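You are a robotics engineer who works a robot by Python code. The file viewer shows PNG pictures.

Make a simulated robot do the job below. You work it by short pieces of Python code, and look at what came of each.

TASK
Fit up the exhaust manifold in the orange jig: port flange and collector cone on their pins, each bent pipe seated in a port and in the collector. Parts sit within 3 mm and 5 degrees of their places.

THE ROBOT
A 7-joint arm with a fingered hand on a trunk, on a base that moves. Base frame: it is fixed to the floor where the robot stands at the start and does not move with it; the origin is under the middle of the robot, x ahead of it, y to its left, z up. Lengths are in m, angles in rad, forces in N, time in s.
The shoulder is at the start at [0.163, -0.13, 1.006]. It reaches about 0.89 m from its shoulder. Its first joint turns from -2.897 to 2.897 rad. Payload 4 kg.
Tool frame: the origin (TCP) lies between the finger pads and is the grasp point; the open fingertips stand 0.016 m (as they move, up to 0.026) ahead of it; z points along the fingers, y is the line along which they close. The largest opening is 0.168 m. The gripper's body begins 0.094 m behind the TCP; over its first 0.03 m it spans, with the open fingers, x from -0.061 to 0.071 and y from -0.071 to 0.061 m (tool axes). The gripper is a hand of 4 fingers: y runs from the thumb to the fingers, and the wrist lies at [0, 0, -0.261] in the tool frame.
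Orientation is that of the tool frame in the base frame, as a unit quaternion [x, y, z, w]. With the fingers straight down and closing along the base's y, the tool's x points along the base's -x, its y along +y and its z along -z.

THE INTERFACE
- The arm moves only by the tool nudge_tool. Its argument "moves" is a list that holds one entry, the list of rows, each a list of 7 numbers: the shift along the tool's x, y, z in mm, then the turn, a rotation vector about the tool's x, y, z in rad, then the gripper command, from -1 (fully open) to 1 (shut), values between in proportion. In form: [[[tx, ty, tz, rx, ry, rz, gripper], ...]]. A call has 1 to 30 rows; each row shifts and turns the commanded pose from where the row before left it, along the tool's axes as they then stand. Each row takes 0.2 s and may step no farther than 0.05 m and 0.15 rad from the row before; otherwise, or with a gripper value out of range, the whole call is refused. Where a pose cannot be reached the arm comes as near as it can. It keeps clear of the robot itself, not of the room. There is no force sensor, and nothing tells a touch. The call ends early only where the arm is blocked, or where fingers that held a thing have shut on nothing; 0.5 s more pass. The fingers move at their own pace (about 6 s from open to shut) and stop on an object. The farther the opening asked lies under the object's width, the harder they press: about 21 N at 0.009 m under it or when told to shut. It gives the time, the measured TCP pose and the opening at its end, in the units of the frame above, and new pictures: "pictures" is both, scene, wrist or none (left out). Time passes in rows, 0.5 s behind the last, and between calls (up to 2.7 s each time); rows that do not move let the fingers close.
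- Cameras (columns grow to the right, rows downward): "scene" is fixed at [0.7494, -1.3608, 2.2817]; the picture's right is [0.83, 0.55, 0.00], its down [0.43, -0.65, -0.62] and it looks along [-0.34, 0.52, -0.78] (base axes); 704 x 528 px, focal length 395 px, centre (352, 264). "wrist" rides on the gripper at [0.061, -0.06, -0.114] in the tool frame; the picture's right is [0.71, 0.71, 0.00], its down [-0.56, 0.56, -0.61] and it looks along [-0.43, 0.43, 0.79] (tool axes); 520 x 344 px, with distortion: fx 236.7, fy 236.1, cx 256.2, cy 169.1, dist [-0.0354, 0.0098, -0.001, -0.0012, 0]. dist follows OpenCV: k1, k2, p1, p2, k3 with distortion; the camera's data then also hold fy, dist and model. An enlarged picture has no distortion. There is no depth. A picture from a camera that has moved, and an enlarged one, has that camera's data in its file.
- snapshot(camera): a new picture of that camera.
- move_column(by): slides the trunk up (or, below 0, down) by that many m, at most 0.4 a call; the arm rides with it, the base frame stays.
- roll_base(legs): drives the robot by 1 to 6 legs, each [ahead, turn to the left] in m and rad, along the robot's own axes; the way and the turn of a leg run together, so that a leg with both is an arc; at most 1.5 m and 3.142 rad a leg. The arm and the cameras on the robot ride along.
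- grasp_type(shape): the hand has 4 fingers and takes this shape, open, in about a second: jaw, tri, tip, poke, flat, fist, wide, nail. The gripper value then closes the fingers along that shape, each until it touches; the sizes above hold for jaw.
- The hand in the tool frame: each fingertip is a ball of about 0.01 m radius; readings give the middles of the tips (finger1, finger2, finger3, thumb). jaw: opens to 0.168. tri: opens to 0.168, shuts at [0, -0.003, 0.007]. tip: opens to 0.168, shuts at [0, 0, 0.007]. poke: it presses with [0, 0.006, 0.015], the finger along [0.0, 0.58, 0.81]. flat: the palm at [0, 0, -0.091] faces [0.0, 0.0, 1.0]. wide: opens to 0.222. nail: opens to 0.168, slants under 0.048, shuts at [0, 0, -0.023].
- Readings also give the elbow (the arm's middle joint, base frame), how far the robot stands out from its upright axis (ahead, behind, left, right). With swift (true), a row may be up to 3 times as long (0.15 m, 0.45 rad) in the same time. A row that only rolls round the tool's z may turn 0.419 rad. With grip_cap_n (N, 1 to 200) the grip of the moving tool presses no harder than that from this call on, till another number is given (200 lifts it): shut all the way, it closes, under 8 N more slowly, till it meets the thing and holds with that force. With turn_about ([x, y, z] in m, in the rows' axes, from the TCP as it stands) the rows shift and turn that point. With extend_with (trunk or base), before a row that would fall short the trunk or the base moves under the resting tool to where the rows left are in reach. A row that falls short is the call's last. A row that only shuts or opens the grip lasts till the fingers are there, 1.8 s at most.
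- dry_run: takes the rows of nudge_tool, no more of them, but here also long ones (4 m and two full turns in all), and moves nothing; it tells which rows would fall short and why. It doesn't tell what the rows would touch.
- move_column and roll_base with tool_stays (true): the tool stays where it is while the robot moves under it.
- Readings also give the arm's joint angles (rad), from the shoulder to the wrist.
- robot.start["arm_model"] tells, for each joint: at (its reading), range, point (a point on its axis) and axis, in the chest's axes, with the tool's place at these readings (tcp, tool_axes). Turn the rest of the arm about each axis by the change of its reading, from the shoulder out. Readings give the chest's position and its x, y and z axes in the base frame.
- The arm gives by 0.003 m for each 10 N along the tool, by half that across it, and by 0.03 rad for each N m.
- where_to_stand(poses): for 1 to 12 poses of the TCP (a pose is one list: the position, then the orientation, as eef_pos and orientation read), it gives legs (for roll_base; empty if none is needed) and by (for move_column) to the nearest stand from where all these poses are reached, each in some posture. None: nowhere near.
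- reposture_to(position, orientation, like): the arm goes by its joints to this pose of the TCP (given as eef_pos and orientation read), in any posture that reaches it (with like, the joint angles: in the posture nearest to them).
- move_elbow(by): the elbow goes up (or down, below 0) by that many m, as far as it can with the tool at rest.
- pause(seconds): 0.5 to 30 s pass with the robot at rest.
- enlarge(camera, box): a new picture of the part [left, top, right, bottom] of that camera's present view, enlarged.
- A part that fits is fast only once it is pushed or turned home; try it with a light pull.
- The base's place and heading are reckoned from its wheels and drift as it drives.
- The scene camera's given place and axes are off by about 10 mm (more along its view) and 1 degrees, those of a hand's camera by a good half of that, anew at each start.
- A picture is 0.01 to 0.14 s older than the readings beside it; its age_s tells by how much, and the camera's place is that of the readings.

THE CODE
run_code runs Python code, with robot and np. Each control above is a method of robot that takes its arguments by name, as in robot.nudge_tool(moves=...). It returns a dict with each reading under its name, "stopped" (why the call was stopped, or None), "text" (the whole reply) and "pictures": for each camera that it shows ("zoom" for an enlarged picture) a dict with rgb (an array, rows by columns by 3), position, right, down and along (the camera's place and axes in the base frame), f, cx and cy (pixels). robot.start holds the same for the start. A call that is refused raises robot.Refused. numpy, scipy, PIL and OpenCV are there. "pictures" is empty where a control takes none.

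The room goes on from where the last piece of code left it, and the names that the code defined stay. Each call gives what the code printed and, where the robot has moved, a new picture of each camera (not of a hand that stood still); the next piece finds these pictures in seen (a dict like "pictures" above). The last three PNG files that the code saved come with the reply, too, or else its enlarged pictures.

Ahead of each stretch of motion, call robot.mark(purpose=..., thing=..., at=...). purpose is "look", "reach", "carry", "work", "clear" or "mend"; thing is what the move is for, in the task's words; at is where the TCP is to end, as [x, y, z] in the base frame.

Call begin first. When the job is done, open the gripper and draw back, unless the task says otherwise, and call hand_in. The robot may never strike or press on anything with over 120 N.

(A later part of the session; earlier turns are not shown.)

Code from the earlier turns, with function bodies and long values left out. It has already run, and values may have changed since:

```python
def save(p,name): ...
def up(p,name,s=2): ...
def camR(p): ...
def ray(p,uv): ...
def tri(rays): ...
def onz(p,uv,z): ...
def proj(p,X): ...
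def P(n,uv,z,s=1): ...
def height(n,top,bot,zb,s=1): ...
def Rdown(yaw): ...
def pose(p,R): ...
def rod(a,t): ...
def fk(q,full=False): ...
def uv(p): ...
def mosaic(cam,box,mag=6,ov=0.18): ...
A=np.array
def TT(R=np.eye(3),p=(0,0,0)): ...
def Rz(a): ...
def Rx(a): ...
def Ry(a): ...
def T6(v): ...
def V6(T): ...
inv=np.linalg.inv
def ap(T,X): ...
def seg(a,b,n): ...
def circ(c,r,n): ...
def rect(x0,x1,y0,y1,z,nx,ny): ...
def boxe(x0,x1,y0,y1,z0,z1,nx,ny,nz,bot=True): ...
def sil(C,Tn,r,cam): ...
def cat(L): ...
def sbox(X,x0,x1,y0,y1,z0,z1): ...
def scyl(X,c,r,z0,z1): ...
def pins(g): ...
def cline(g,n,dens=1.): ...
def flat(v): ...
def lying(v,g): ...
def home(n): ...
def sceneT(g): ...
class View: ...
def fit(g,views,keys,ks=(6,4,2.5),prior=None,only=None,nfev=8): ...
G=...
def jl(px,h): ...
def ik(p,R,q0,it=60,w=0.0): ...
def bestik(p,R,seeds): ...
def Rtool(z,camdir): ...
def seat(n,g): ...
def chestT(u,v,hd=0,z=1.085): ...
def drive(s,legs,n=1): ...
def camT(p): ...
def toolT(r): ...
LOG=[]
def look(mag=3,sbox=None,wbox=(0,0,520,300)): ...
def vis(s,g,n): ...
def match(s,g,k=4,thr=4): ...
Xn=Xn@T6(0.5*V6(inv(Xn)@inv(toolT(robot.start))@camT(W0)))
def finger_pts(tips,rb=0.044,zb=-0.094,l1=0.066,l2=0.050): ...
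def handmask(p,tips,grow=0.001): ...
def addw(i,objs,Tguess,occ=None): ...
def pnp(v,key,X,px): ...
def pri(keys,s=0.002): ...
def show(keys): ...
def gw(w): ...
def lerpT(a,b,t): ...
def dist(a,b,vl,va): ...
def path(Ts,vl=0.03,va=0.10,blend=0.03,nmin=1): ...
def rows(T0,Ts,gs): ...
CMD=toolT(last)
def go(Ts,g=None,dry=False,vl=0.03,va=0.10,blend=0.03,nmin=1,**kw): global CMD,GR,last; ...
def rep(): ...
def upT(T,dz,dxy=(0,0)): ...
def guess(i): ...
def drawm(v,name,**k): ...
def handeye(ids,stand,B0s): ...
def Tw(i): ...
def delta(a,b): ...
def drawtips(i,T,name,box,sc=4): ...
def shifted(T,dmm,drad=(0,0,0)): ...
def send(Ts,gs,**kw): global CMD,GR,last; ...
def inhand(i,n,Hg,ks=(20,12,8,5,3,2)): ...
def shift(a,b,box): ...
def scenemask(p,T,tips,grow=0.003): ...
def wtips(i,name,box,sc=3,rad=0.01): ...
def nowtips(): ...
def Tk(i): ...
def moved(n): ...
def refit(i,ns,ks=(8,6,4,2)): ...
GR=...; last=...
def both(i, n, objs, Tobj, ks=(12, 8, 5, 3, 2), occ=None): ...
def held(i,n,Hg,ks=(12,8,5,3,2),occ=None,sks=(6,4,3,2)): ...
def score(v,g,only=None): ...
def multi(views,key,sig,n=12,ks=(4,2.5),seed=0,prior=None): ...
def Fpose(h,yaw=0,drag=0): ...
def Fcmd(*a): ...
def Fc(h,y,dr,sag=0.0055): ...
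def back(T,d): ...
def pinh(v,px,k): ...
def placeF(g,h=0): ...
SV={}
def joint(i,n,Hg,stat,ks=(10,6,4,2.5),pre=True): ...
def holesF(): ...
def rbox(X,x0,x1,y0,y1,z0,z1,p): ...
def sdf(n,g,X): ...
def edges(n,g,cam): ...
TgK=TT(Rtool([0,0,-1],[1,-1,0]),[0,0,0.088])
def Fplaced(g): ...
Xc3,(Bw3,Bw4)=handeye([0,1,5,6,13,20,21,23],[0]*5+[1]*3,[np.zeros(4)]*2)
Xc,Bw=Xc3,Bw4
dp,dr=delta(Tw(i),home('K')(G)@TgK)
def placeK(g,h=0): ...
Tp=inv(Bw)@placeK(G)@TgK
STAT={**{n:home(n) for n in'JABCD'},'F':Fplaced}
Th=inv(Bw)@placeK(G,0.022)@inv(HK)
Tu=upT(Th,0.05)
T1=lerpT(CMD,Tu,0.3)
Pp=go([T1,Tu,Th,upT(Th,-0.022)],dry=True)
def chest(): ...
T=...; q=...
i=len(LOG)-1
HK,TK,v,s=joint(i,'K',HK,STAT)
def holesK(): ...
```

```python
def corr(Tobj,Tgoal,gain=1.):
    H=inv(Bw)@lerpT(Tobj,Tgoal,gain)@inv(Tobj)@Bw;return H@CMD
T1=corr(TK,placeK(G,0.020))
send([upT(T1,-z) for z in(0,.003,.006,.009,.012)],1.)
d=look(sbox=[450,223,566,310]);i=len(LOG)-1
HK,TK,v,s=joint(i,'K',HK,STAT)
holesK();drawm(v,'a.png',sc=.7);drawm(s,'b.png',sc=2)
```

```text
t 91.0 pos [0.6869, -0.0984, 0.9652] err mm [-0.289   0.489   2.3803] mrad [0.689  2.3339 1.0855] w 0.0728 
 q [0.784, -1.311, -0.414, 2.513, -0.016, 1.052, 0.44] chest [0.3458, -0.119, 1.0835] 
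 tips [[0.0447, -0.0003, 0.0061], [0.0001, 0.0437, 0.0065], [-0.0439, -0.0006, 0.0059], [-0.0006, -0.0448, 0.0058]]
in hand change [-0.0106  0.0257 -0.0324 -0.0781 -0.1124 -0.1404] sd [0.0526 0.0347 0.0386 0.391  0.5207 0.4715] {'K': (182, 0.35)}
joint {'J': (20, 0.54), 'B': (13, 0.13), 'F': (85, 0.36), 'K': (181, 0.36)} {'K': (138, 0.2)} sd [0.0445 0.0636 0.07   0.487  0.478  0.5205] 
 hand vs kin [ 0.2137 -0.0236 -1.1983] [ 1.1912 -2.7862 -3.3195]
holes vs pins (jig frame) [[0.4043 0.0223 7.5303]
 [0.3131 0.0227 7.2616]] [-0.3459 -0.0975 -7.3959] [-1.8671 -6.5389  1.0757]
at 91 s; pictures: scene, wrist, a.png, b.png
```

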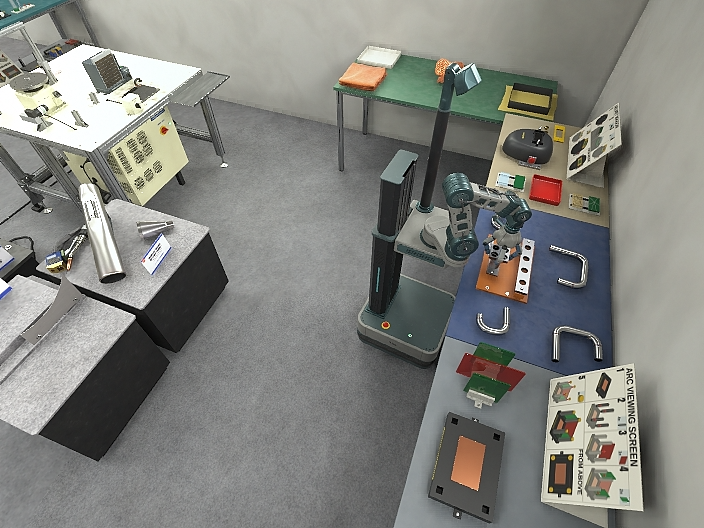

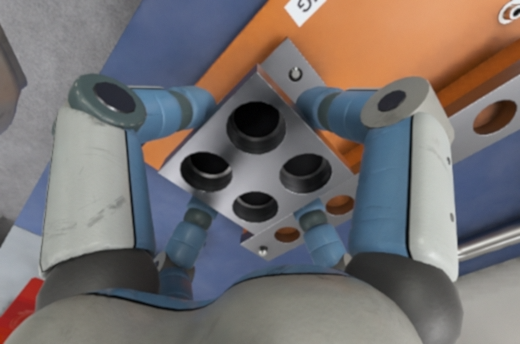

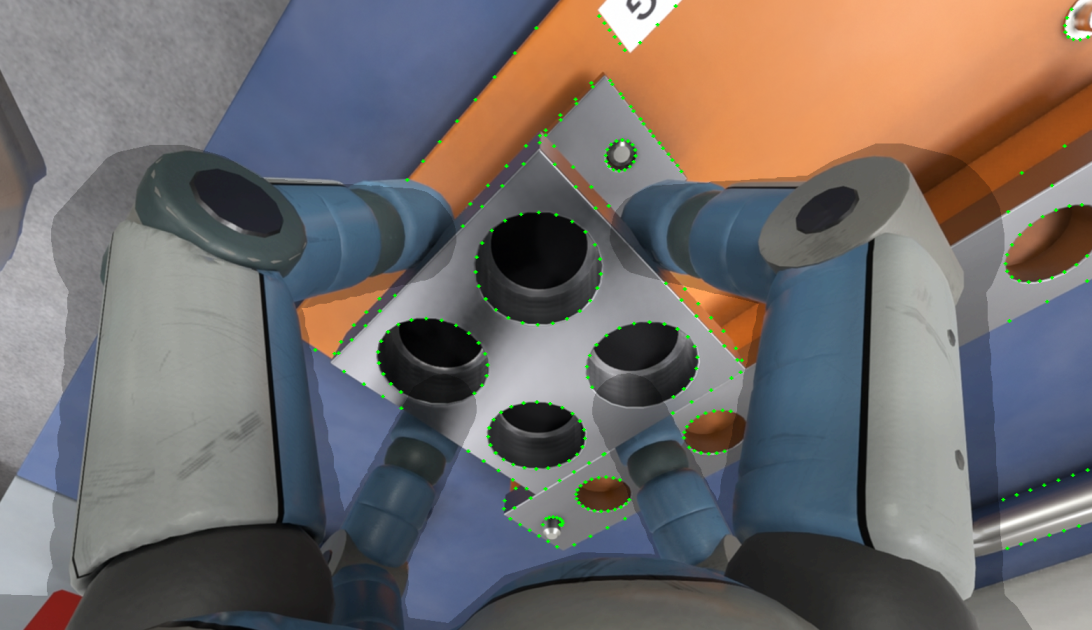

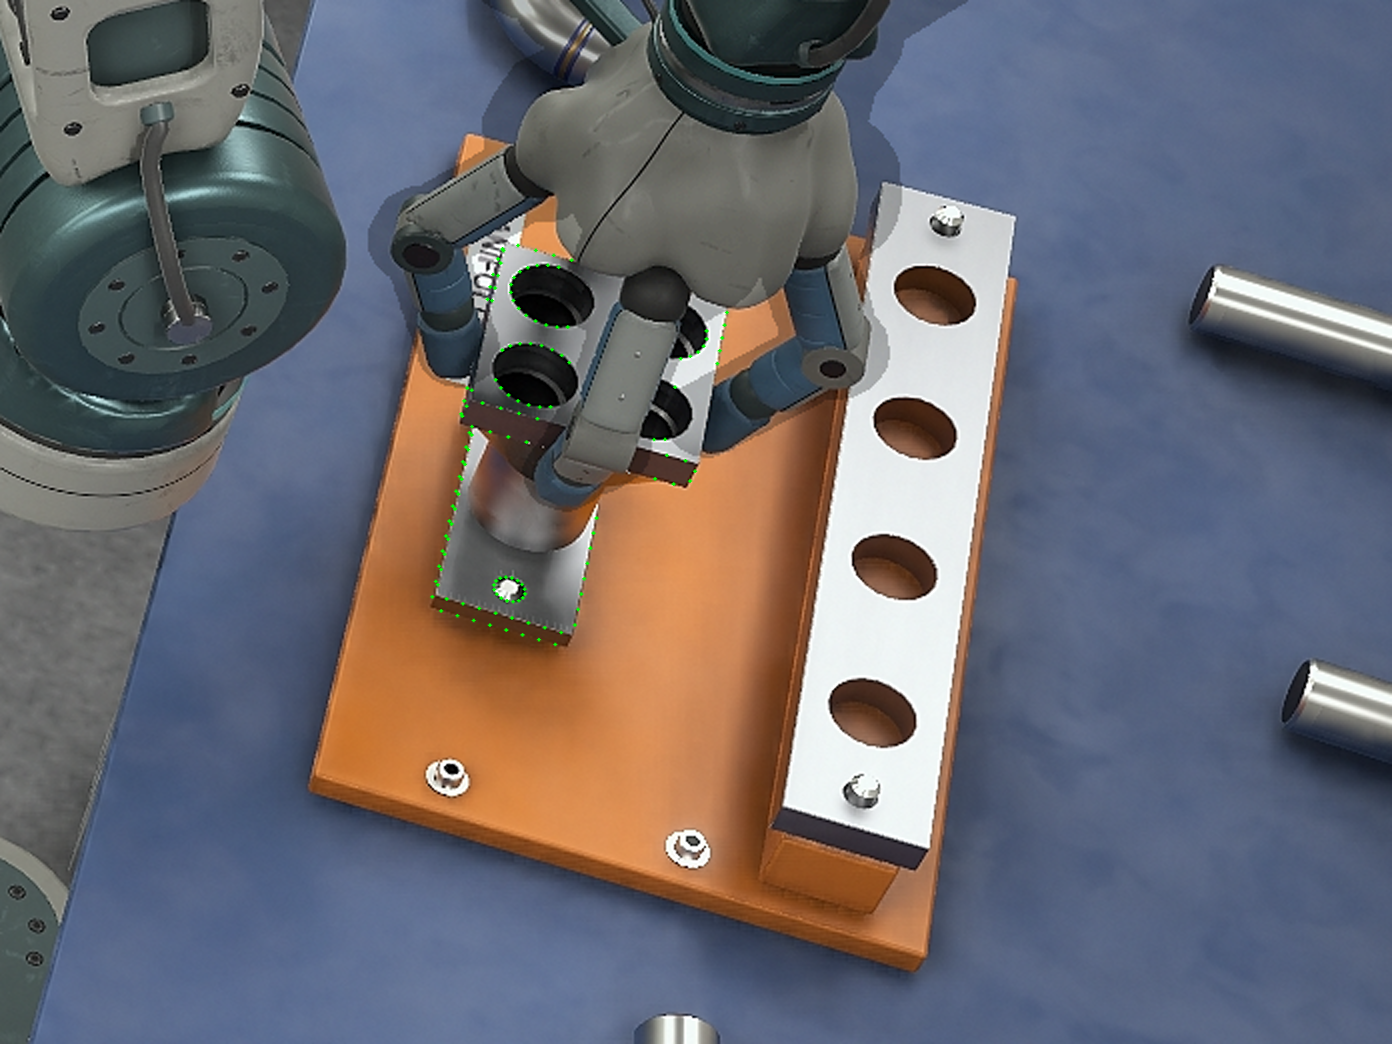

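```python
T1=corr(TK,placeK(G,0.0074),0.5)
send([upT(T1,-z) for z in(.003,.006,.008,.0095)],1.)
d=look(sbox=[450,223,566,310]);i=len(LOG)-1
HK,TK,v,s=joint(i,'K',HK,STAT)
holesK();drawm(v,'a.png',sc=.7);drawm(s,'b.png',sc=2)
```

```text
t 92.3 pos [0.6854, -0.0993, 0.9566] err mm [-1.3334 -0.4452  3.2767] mrad [-1.5229 -4.6973  0.5573] w 0.0725 
 q [0.845, -1.405, -0.368, 2.515, 0.003, 0.995, 0.457] chest [0.346, -0.1188, 1.0858] 
 tips [[0.0447, -0.0003, 0.0061], [0.0001, 0.0437, 0.0065], [-0.0439, -0.0006, 0.0059], [0.0, -0.0441, 0.0059]]
in hand change [ 0.1062  0.0955  0.438   1.7905 -1.9173  0.6335] sd [0.0566 0.0352 0.0374 0.3975 0.559  0.4734] {'K': (174, 0.34)}
joint {'J': (31, 1.3), 'B': (12, 0.11), 'C': (2, 1.18), 'F': (82, 0.42), 'K': (161, 0.31)} {'K': (109, 0.12)} sd [0.0464 0.0655 0.0699 0.5207 0.4858 0.5442] 
 hand vs kin [-0.5883 -0.075  -0.7001] [ 1.4778 -1.3567 -0.6862]
holes vs pins (jig frame) [[-0.4616 -0.2614 -0.3995]
 [-0.3459 -0.2612 -0.2467]] [0.3397 0.3405 0.3231] [ 0.9879  4.0387 -1.3806]
at 92 s; pictures: scene, wrist, a.png, b.png
```

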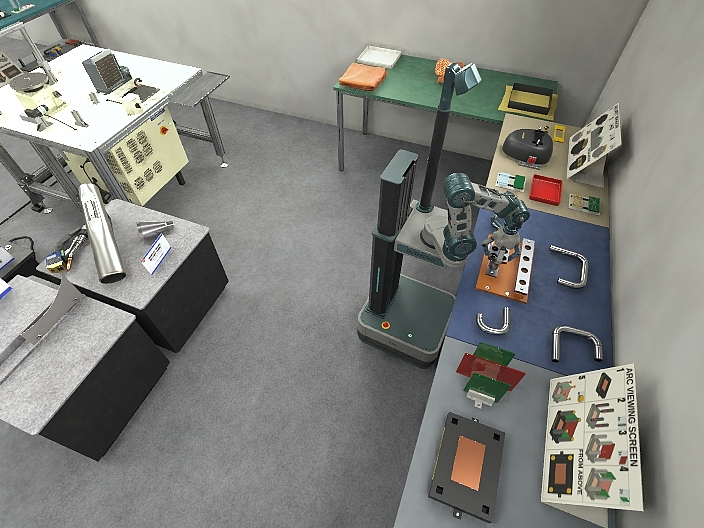

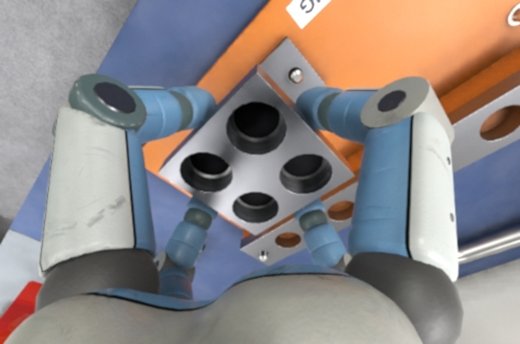

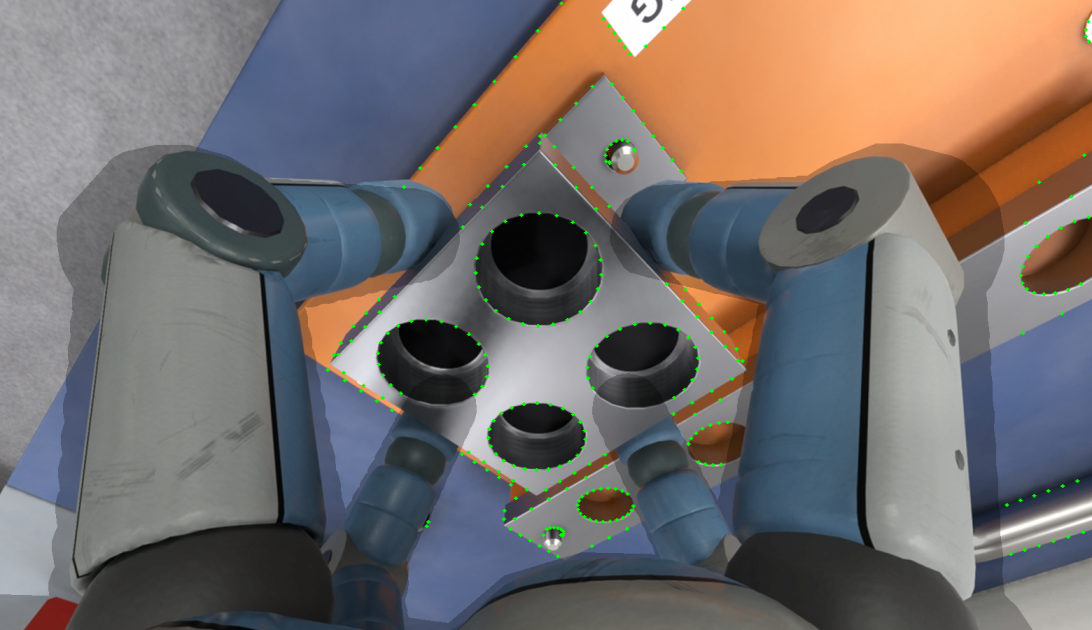

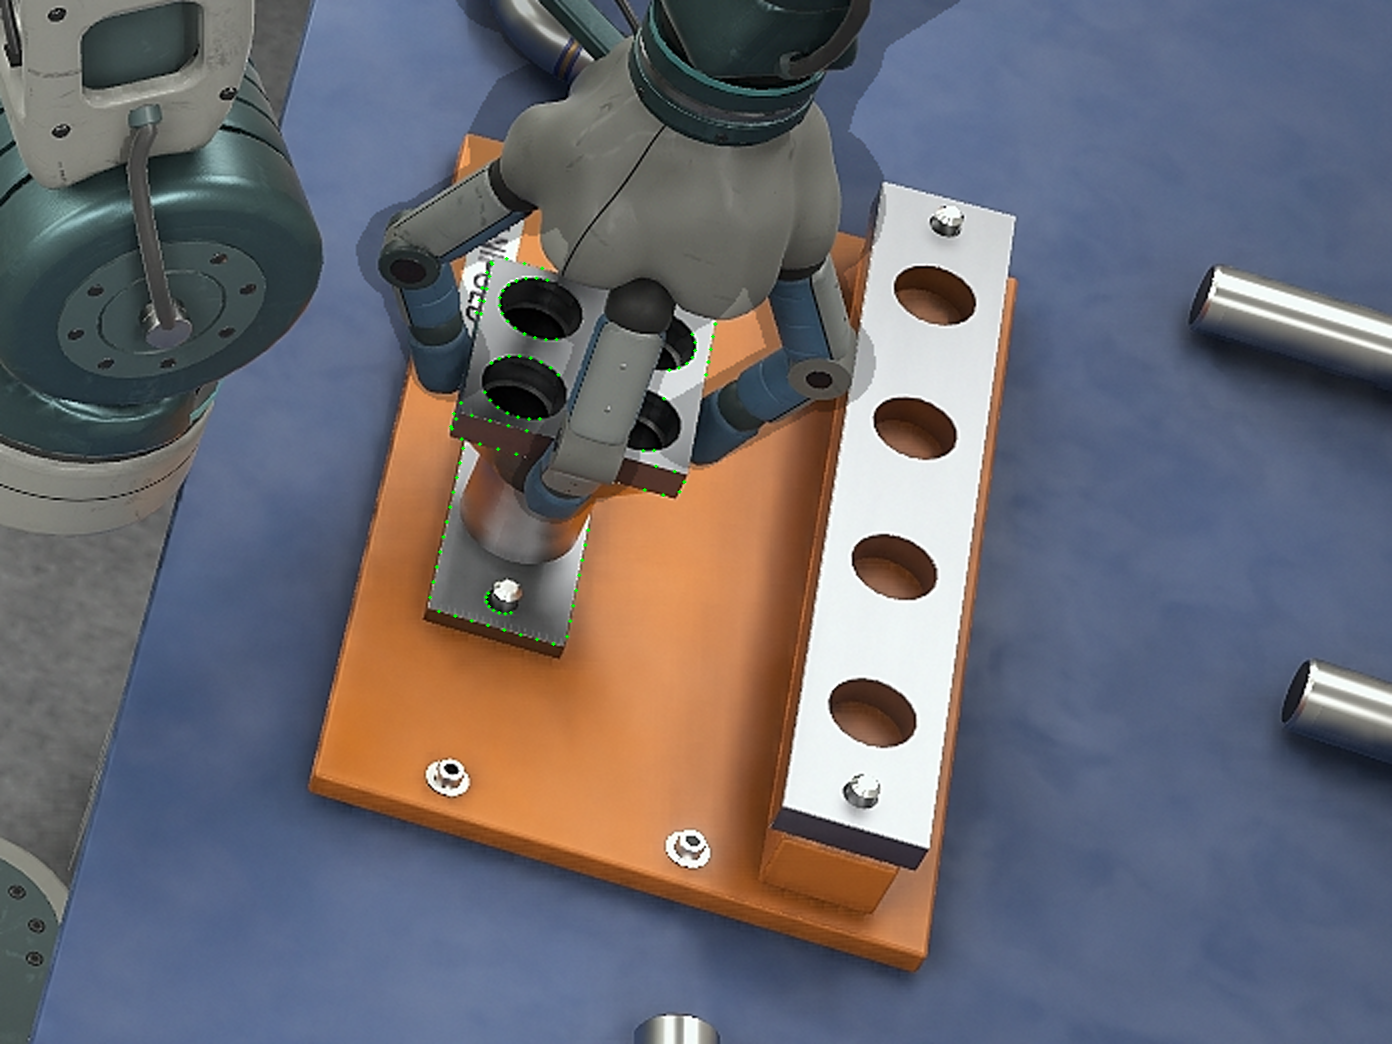

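```python
G['TKp']=np.r_[TK[:2,3],np.arctan2(TK[1,0],TK[0,0])];G['zK']=G['ph']
def Kplaced(g): return flat(g['TKp'])@TT(p=[0,0,g['zK']])
STAT['K']=Kplaced
TgD=TT(Rtool([0,-1,0],[0,0,1]),[-0.074,0.0035,G['LD']+G['R']])
Tg=inv(Bw)@home('D')(G)@TgD;Ta=upT(Tg,0.035);T1=upT(CMD,0.06);T2=lerpT(T1,Ta,0.35);T2[2,3]=T1[2,3]
_=go([T1,T2,Ta,Tg],g=gw(.066),dry=True)
robot.mark(purpose='clear',thing='collector cone',at=[float(x) for x in T1[:3,3]])
if send([CMD],gw(.098)):
    robot.mark(purpose='reach',thing='bent pipe (outer right)',at=[float(x) for x in Tg[:3,3]])
    go([T1,T2,Ta],g=lambda n:[gw(.098)]*5+[gw(.066)]*(n-5),vl=0.035,blend=0.025)
    d=look(sbox=[465,230,630,375]);i=len(LOG)-1
    v=addw(i,dict(STAT),guess(i));fit(G,[v],[f'w{i}'],ks=(12,8,5,3,2));print(v.stat(G))
    print('to grasp',*delta(Tw(i),home('D')(G)@TgD),*delta(Tk(i),home('D')(G)@TgD))
    drawm(v,'a.png');up(d['s'],'b.png')
```

```text
20 every row is in reach
fingertips at the last pose, as now bent (base frame): [[1.104, -0.194, 0.871], [1.119, -0.255, 0.871], [1.058, -0.271, 0.871], [1.043, -0.211, 0.871]]
t 93.7 pos [0.6845, -0.1009, 0.955] err mm [-2.2334 -2.0452  1.6767] mrad [-1.5229 -4.6973  0.5573] w 0.0983 
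 q [0.846, -1.403, -0.367, 2.519, 0.003, 0.991, 0.454] chest [0.3457, -0.119, 1.0858] 
 tips [[0.059, -0.0004, 0.0059], [0.0, 0.0591, 0.0057], [-0.0569, -0.0002, 0.0072], [-0.0002, -0.059, 0.007]]
t 97.4 pos [1.0799, -0.2347, 0.9154] err mm [-0.9727 -1.8087  5.7731] mrad [-0.9914  1.7368 -1.8419] w 0.0671 
 q [0.543, -0.328, 0.991, 0.78, 0.007, 1.372, 0.429] chest [0.3455, -0.119, 1.0853] 
 tips [[0.042, 0.0008, 0.0061], [0.0003, 0.042, 0.007], [-0.0425, 0.0002, 0.0069], [0.0003, -0.0428, 0.006]]
{'C': (1, 0.33), 'D': (74, 0.25)}
to grasp [ -0.6028   1.9257 -41.1618] [-12.6079 -10.1539   4.4062] [  1.724    1.134  -40.5839] [ 2.0155 -1.895   1.0667]
at 97 s; pictures: scene, wrist, a.png, b.png
```

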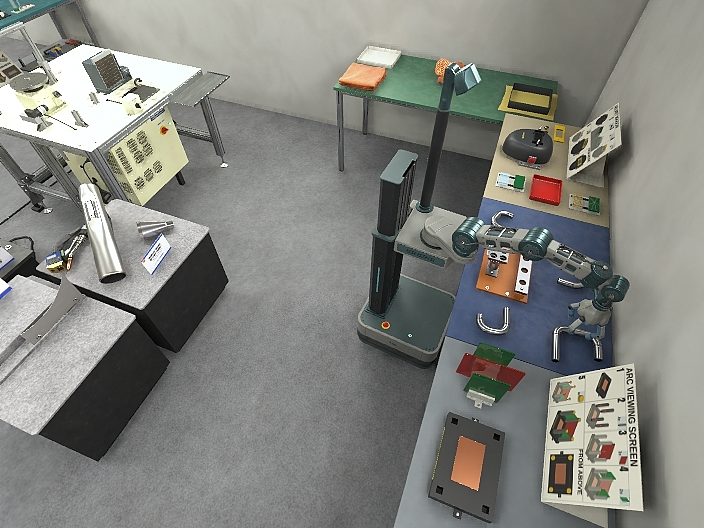

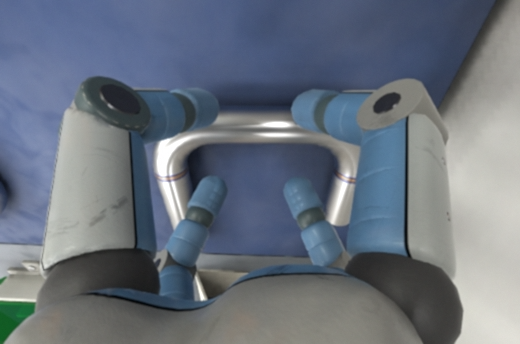

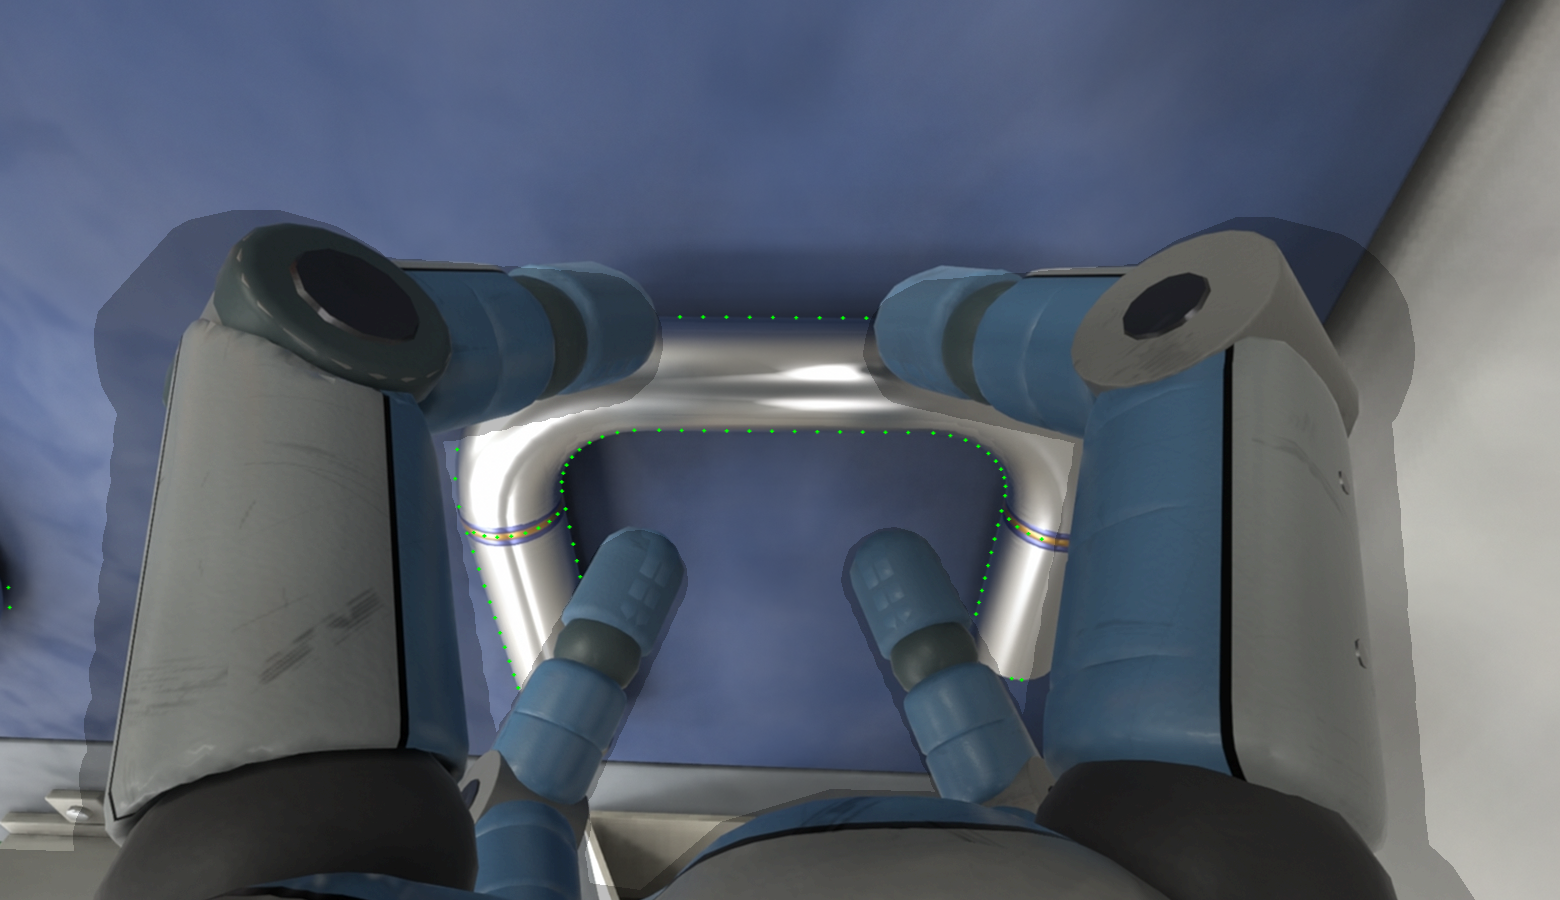

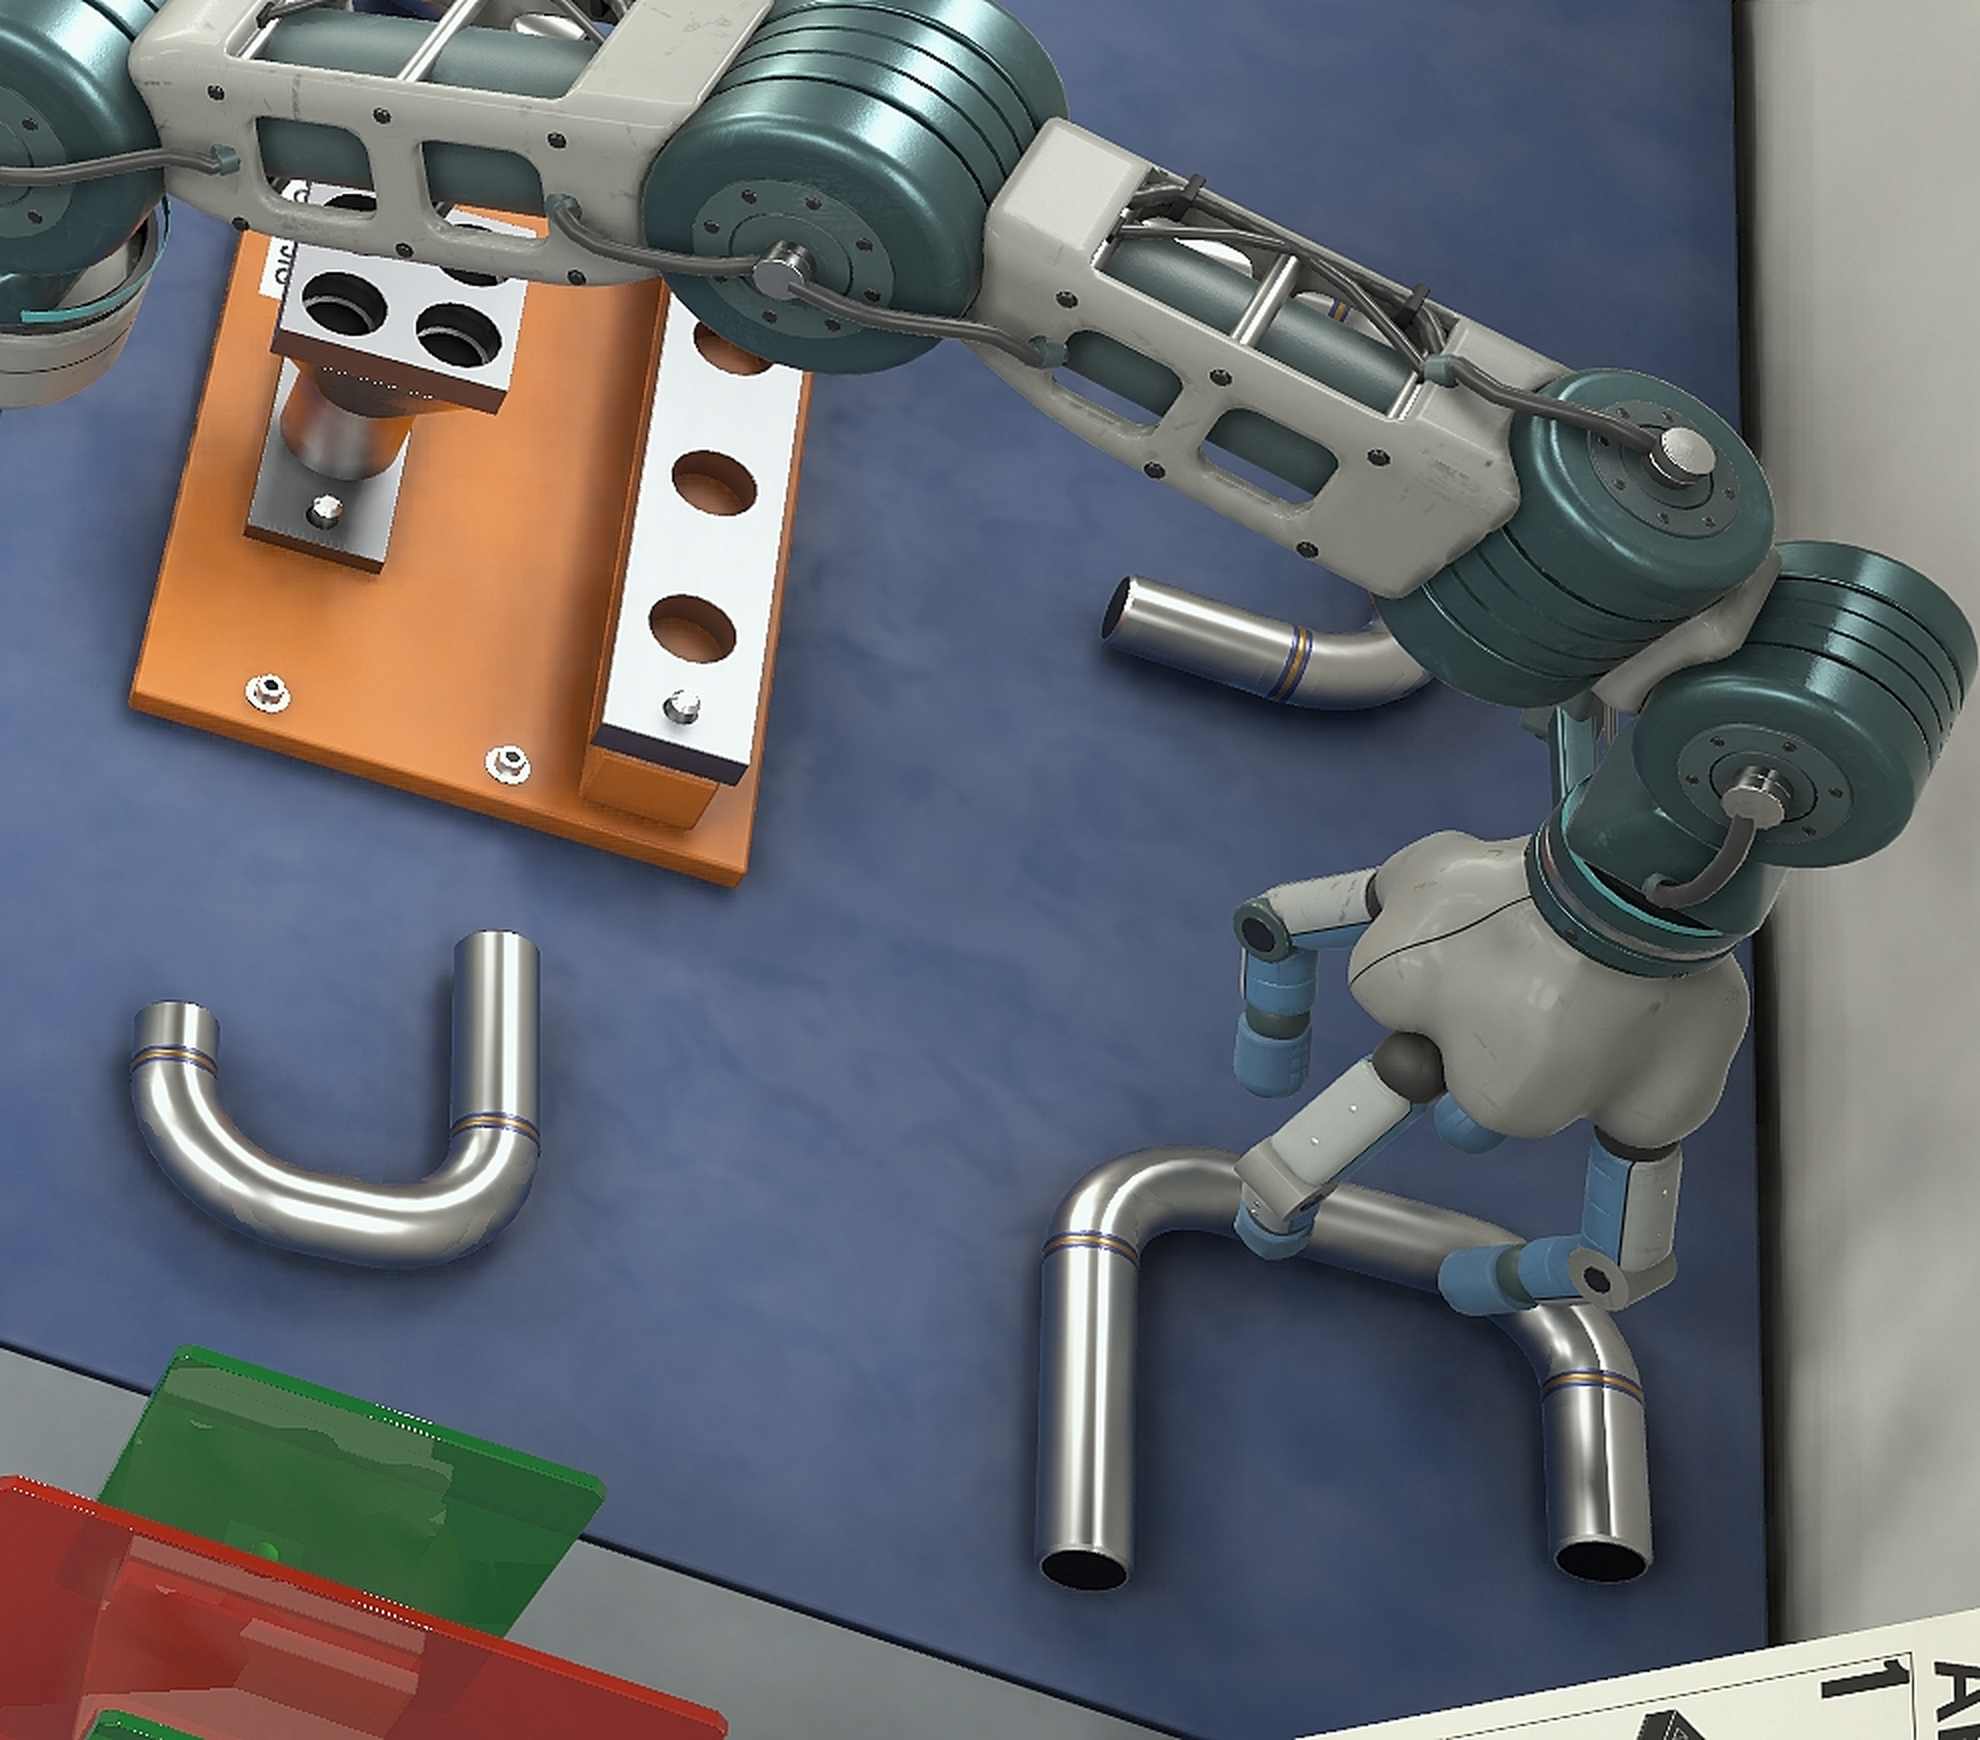

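```python
print(nowtips())
T=shifted(CMD,[0.8,1.4,-42.5],[0,-2,2]);Pp=path([CMD,T],vl=0.014)
send(Pp+[T],[GR]*(len(Pp)-1)+[gw(.058)]+[1.])
DB=[520,288,636,375]
d=look(sbox=DB);i=len(LOG)-1
def grip_pose(i,n,Tg,stat=None,ks=(6,4,3,2),multi_n=0):
    # pipe pose from both cameras; the hand's pose held near its kinematic reading
    d=LOG[i];stat={k:f for k,f in (stat or STAT).items() if k!=n};ko,kw=f'o{i}',f'w{i}';G[ko]=np.zeros(6);fo=lambda g:Tg@T6(g[ko])
    pw=lambda h:(lambda e:np.r_[e[:3]/0.0015,e[3:]/0.003,h[ko][:3]/0.01,h[ko][3:]/0.1])(V6(Xc@T6(h[kw])@inv(Xc)))
    v=addw(i,dict(stat),guess(i),occ={n:fo});v.match(G,8);v.objs={k:f for k,f in v.objs.items() if len(v.m[k][0])>8};v.occ={**{k:f for k,f in stat.items() if k not in v.objs},n:fo}
    if v.objs: fit(G,[v],[kw],ks=(10,6,4,2.5),prior=pw)
    v.objs[n]=v.occ.pop(n)
    s=View(d['s'],sceneT,{n:fo},scenemask(d['s'],Tw(i),d['r']['fingertips']),occ=stat,sig=0.3);SV[i]=s
    if multi_n:
        rs=np.random.RandomState(1);best=None;c=TT(p=[-G['sp'+n]/3,0,G['L'+n]+.02])
        for j in range(multi_n):
            g=dict(G);g[ko]=V6(c@T6(rs.randn(6)*[.0015,.0015,.0015,.025,.012,.015]*(j>0))@inv(c));fit(g,[v,s],[ko],ks=(5,3),prior=pw,only=n,nfev=4);sc=score(s,g,n)+score(v,g,n)
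            if best is None or sc>best[0]: best=(sc,g[ko])
        G[ko]=best[1];ks=(3,2.5,2)
    sd=fit(G,[v,s],[kw,ko],ks=ks,prior=pw);print('fit',v.stat(G),s.stat(G),'sd',sd[ko].round(2),'\n hand vs kin',*delta(Tk(i),Tw(i)))
    return inv(Tw(i))@fo(G),fo(G),v,s
H0,TD0,v,s=grip_pose(i,'D',home('D')(G),multi_n=6);print('moved',V6(inv(home('D')(G))@TD0)*1000);print(ap(inv(H0),last['fingertips'])*1000)
def seatT(n,g=G): return flat(g['TJ'])@seat(n,g)[0]
Tp=inv(Bw)@seatT('D')@TgD
robot.mark(purpose='carry',thing='bent pipe (outer right)',at=[float(x) for x in Tp[:3,3]])
go([shifted(CMD,[0,0,12])],vl=0.007)
d=look(sbox=DB);i=len(LOG)-1
HD,TD,v,s=grip_pose(i,'D',Tk(i)@H0,multi_n=8);print('moved',V6(inv(TD0)@TD)*1000,'in hand',V6(inv(H0)@HD)*1000);print(ap(inv(HD),last['fingertips'])*1000)
drawm(v,'a.png');drawm(s,'b.png',sc=2)
```

```text
[[ 0.0416 -0.0001  0.0036]
 [ 0.0002  0.0418  0.0046]
 [-0.0417  0.0004  0.0046]
 [ 0.0001 -0.0429  0.0036]]
t 99.2 pos [1.0807, -0.2305, 0.8745] err mm [-0.9727  0.9913  7.3731] mrad [1.7262 2.9932 7.8191] w 0.056 
 q [0.552, -0.346, 1.038, 0.841, -0.003, 1.262, 0.436] chest [0.3445, -0.1188, 1.0854] 
 tips [[0.0291, -0.0001, 0.0035], [0.0, 0.028, 0.0028], [-0.0267, -0.0003, 0.003], [0.0001, -0.0316, 0.0024]]
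fit {'D': (30, 0.25)} {'D': (142, 0.13)} sd [0.23 0.64 0.39 1.2  0.51 0.91] 
 hand vs kin [ 1.105  -0.3546  0.0395] [-0.1027 -2.3553  0.61  ]
moved [  2.4864   0.6503   2.5126   2.214  -14.6494  -1.8226]
[[-95.6591  -1.7033 178.1264]
 [-95.8313  -1.0359 137.6735]
 [-56.9259  -1.3613 137.9573]
 [-52.8474  -0.7408 178.9606]]
t 100.5 pos [1.0808, -0.2316, 0.8809] err mm [-0.8727 -0.1087  1.7731] mrad [-0.0054  2.      3.3525] w 0.0554 
 q [0.552, -0.344, 1.021, 0.843, -0.002, 1.278, 0.436] chest [0.3464, -0.1182, 1.0846] 
 tips [[0.0291, -0.0001, 0.0035], [0.0, 0.028, 0.0028], [-0.0267, -0.0003, 0.003], [0.0001, -0.0316, 0.0024]]
fit {'D': (32, 0.37)} {'D': (144, 0.14)} sd [0.23 0.65 0.41 1.17 0.5  0.92] 
 hand vs kin [ 0.7139 -0.4854  0.0537] [-1.6882 -2.2673 -0.8941]
moved [  1.1386   2.6884  -1.6287 -32.6143  -2.3358   4.5252] in hand [ -0.062   -5.2373  -0.025  -33.6773   0.6384   3.4422]
[[-95.7084  -2.1363 178.1139]
 [-95.8502  -0.1067 137.7063]
 [-56.9463  -0.5757 138.0016]
 [-52.8943  -1.3502 179.0049]]
at 100 s; pictures: scene, wrist, a.png, b.png
```

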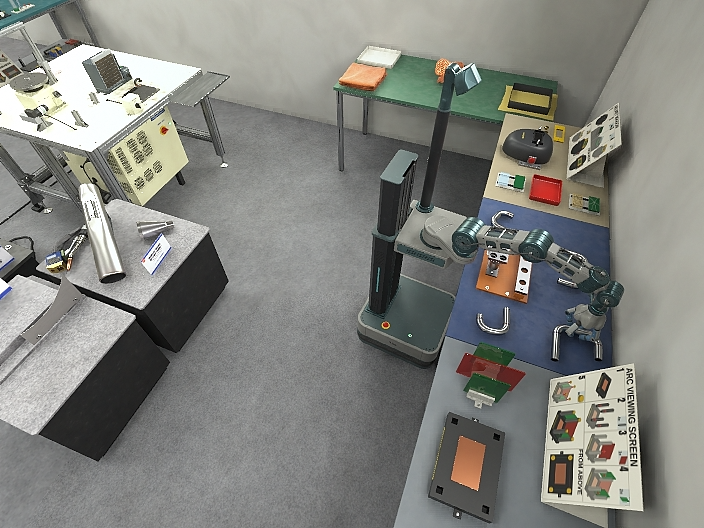

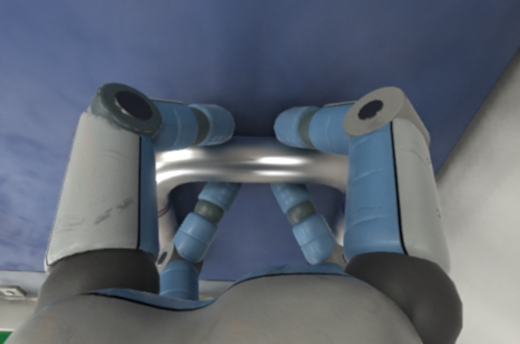

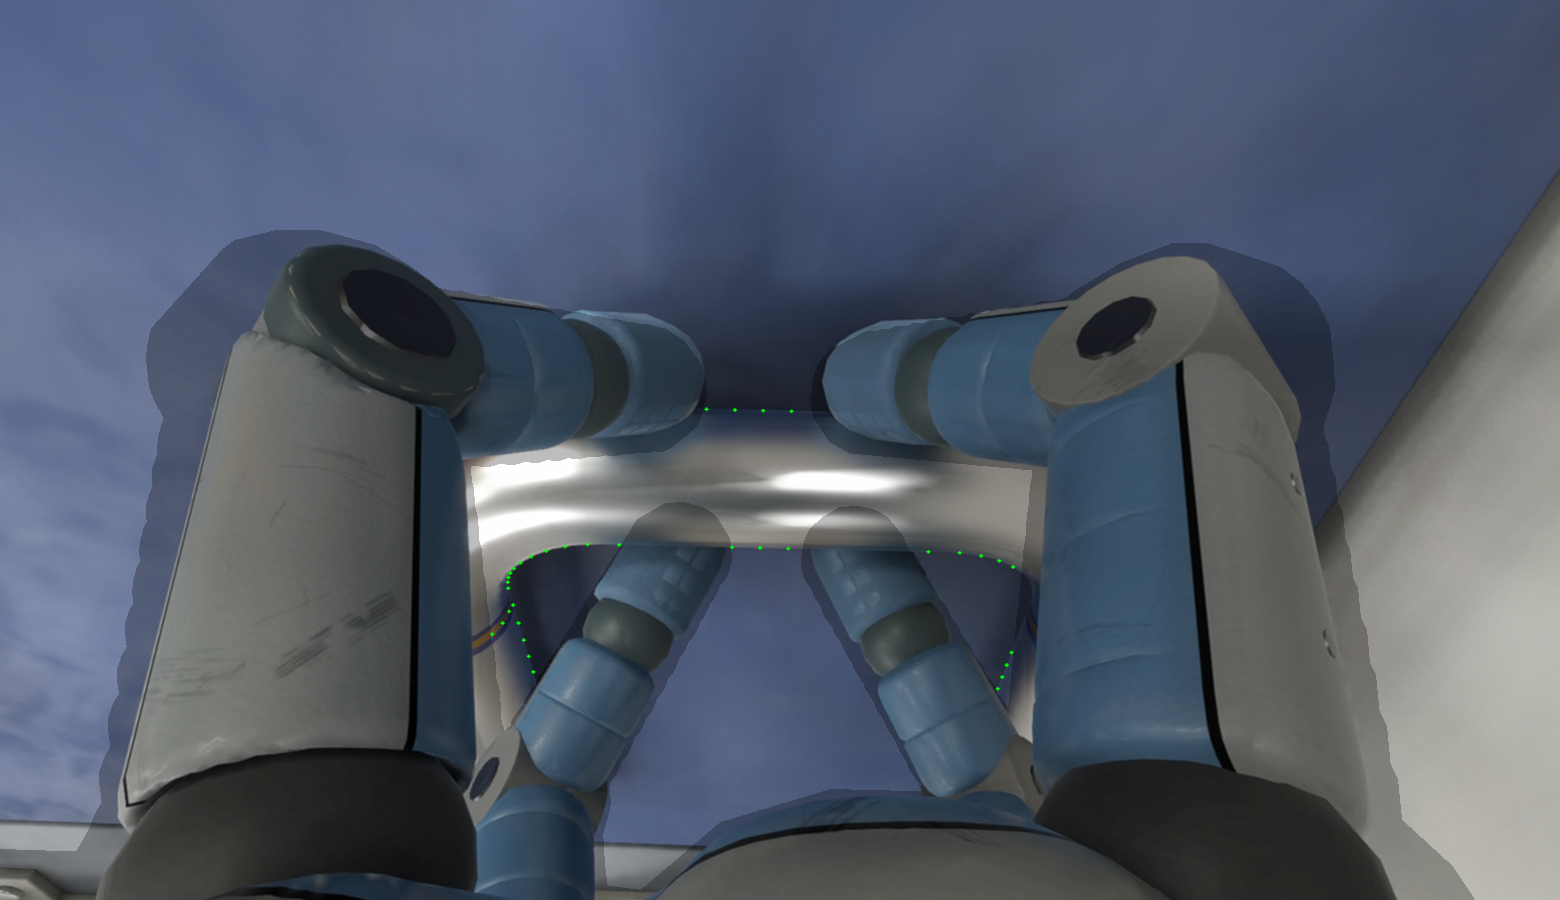

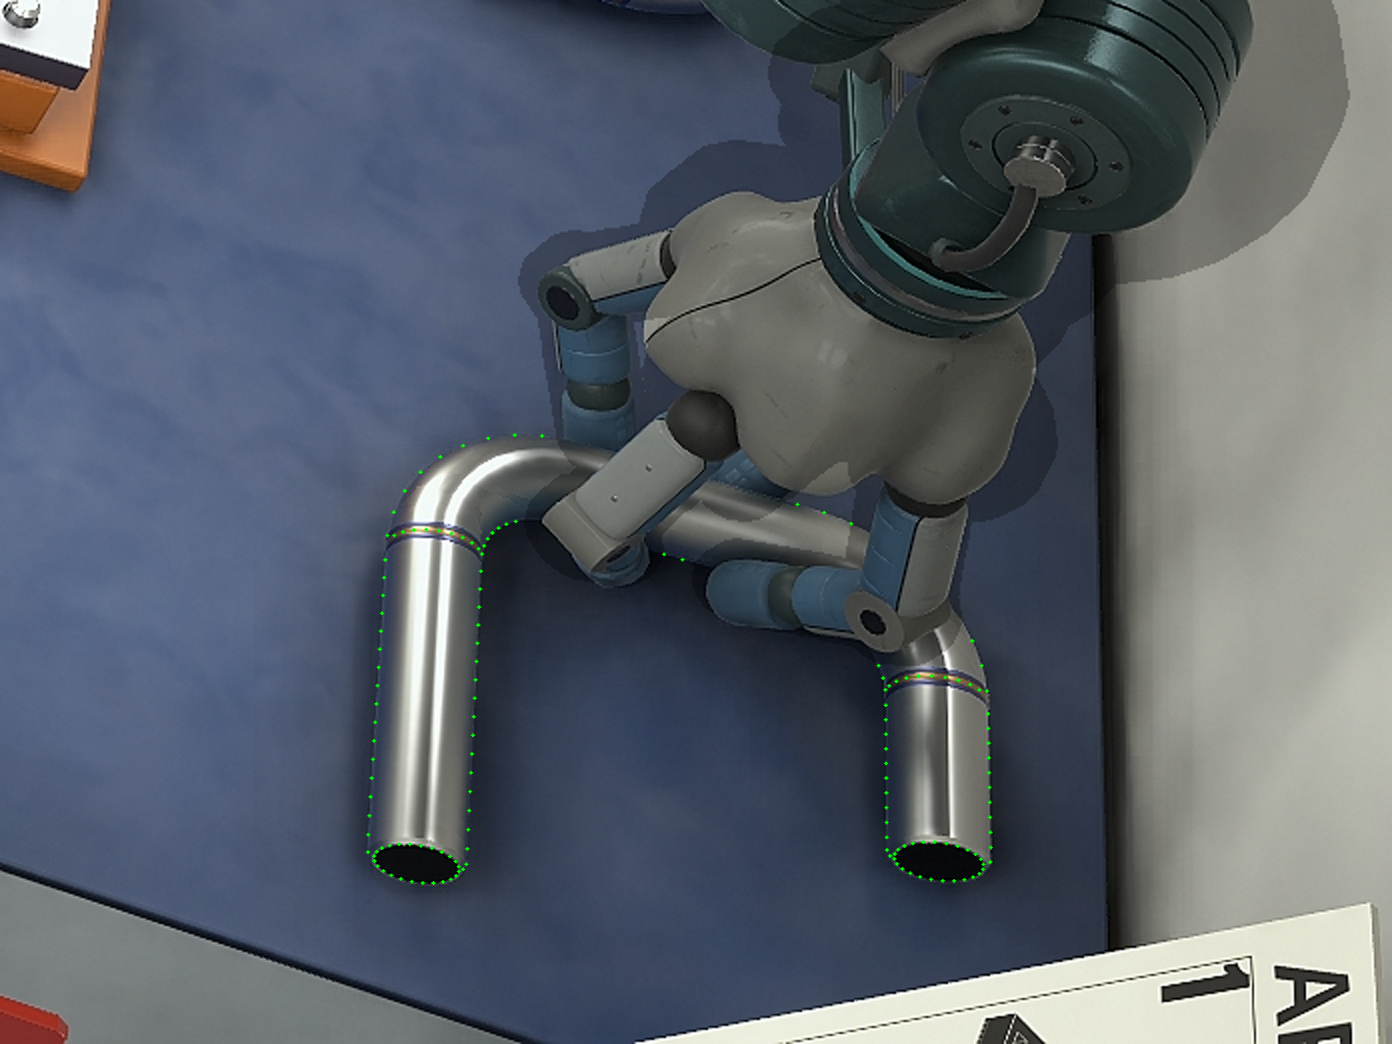

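```python
go([shifted(CMD,[-2,0,14])],vl=0.008)
d=look(sbox=DB);i=len(LOG)-1
HD,TD,v,s=grip_pose(i,'D',Tk(i)@HD,multi_n=8);print('moved',V6(inv(TD0)@TD)*1000,'in hand',V6(inv(H0)@HD)*1000);print(ap(inv(HD),last['fingertips'])*1000)
drawm(v,'a.png',sc=.6);drawm(s,'b.png',sc=1.5)
```

```text
t 101.8 pos [1.0798, -0.232, 0.8954] err mm [ 0.1273 -0.5087  2.2731] mrad [-1.491  -3.4592  3.351 ] w 0.0554 
 q [0.552, -0.346, 0.991, 0.848, 0.007, 1.297, 0.428] chest [0.3463, -0.1182, 1.0847] 
 tips [[0.0291, -0.0001, 0.0035], [0.0, 0.028, 0.0028], [-0.0267, -0.0003, 0.003], [0.0001, -0.0316, 0.0024]]
fit {'D': (8, 0.21)} {'D': (141, 0.19)} sd [0.24 0.69 0.41 1.38 0.54 1.05] 
 hand vs kin [ 0.8869 -0.3533  0.1448] [-0.1138  0.017  -0.0814]
moved [  2.0811  16.8314  -1.2549 -28.723   -3.0285  -0.3133] in hand [ -0.0789  -4.4846  -0.7518 -31.7599  -1.6712  -1.8732]
[[-95.2808  -3.0815 179.0329]
 [-95.5231  -1.1304 138.622 ]
 [-56.6167  -1.3907 138.8314]
 [-52.4696  -2.0647 179.827 ]]
at 102 s; pictures: scene, wrist, a.png, b.png
```

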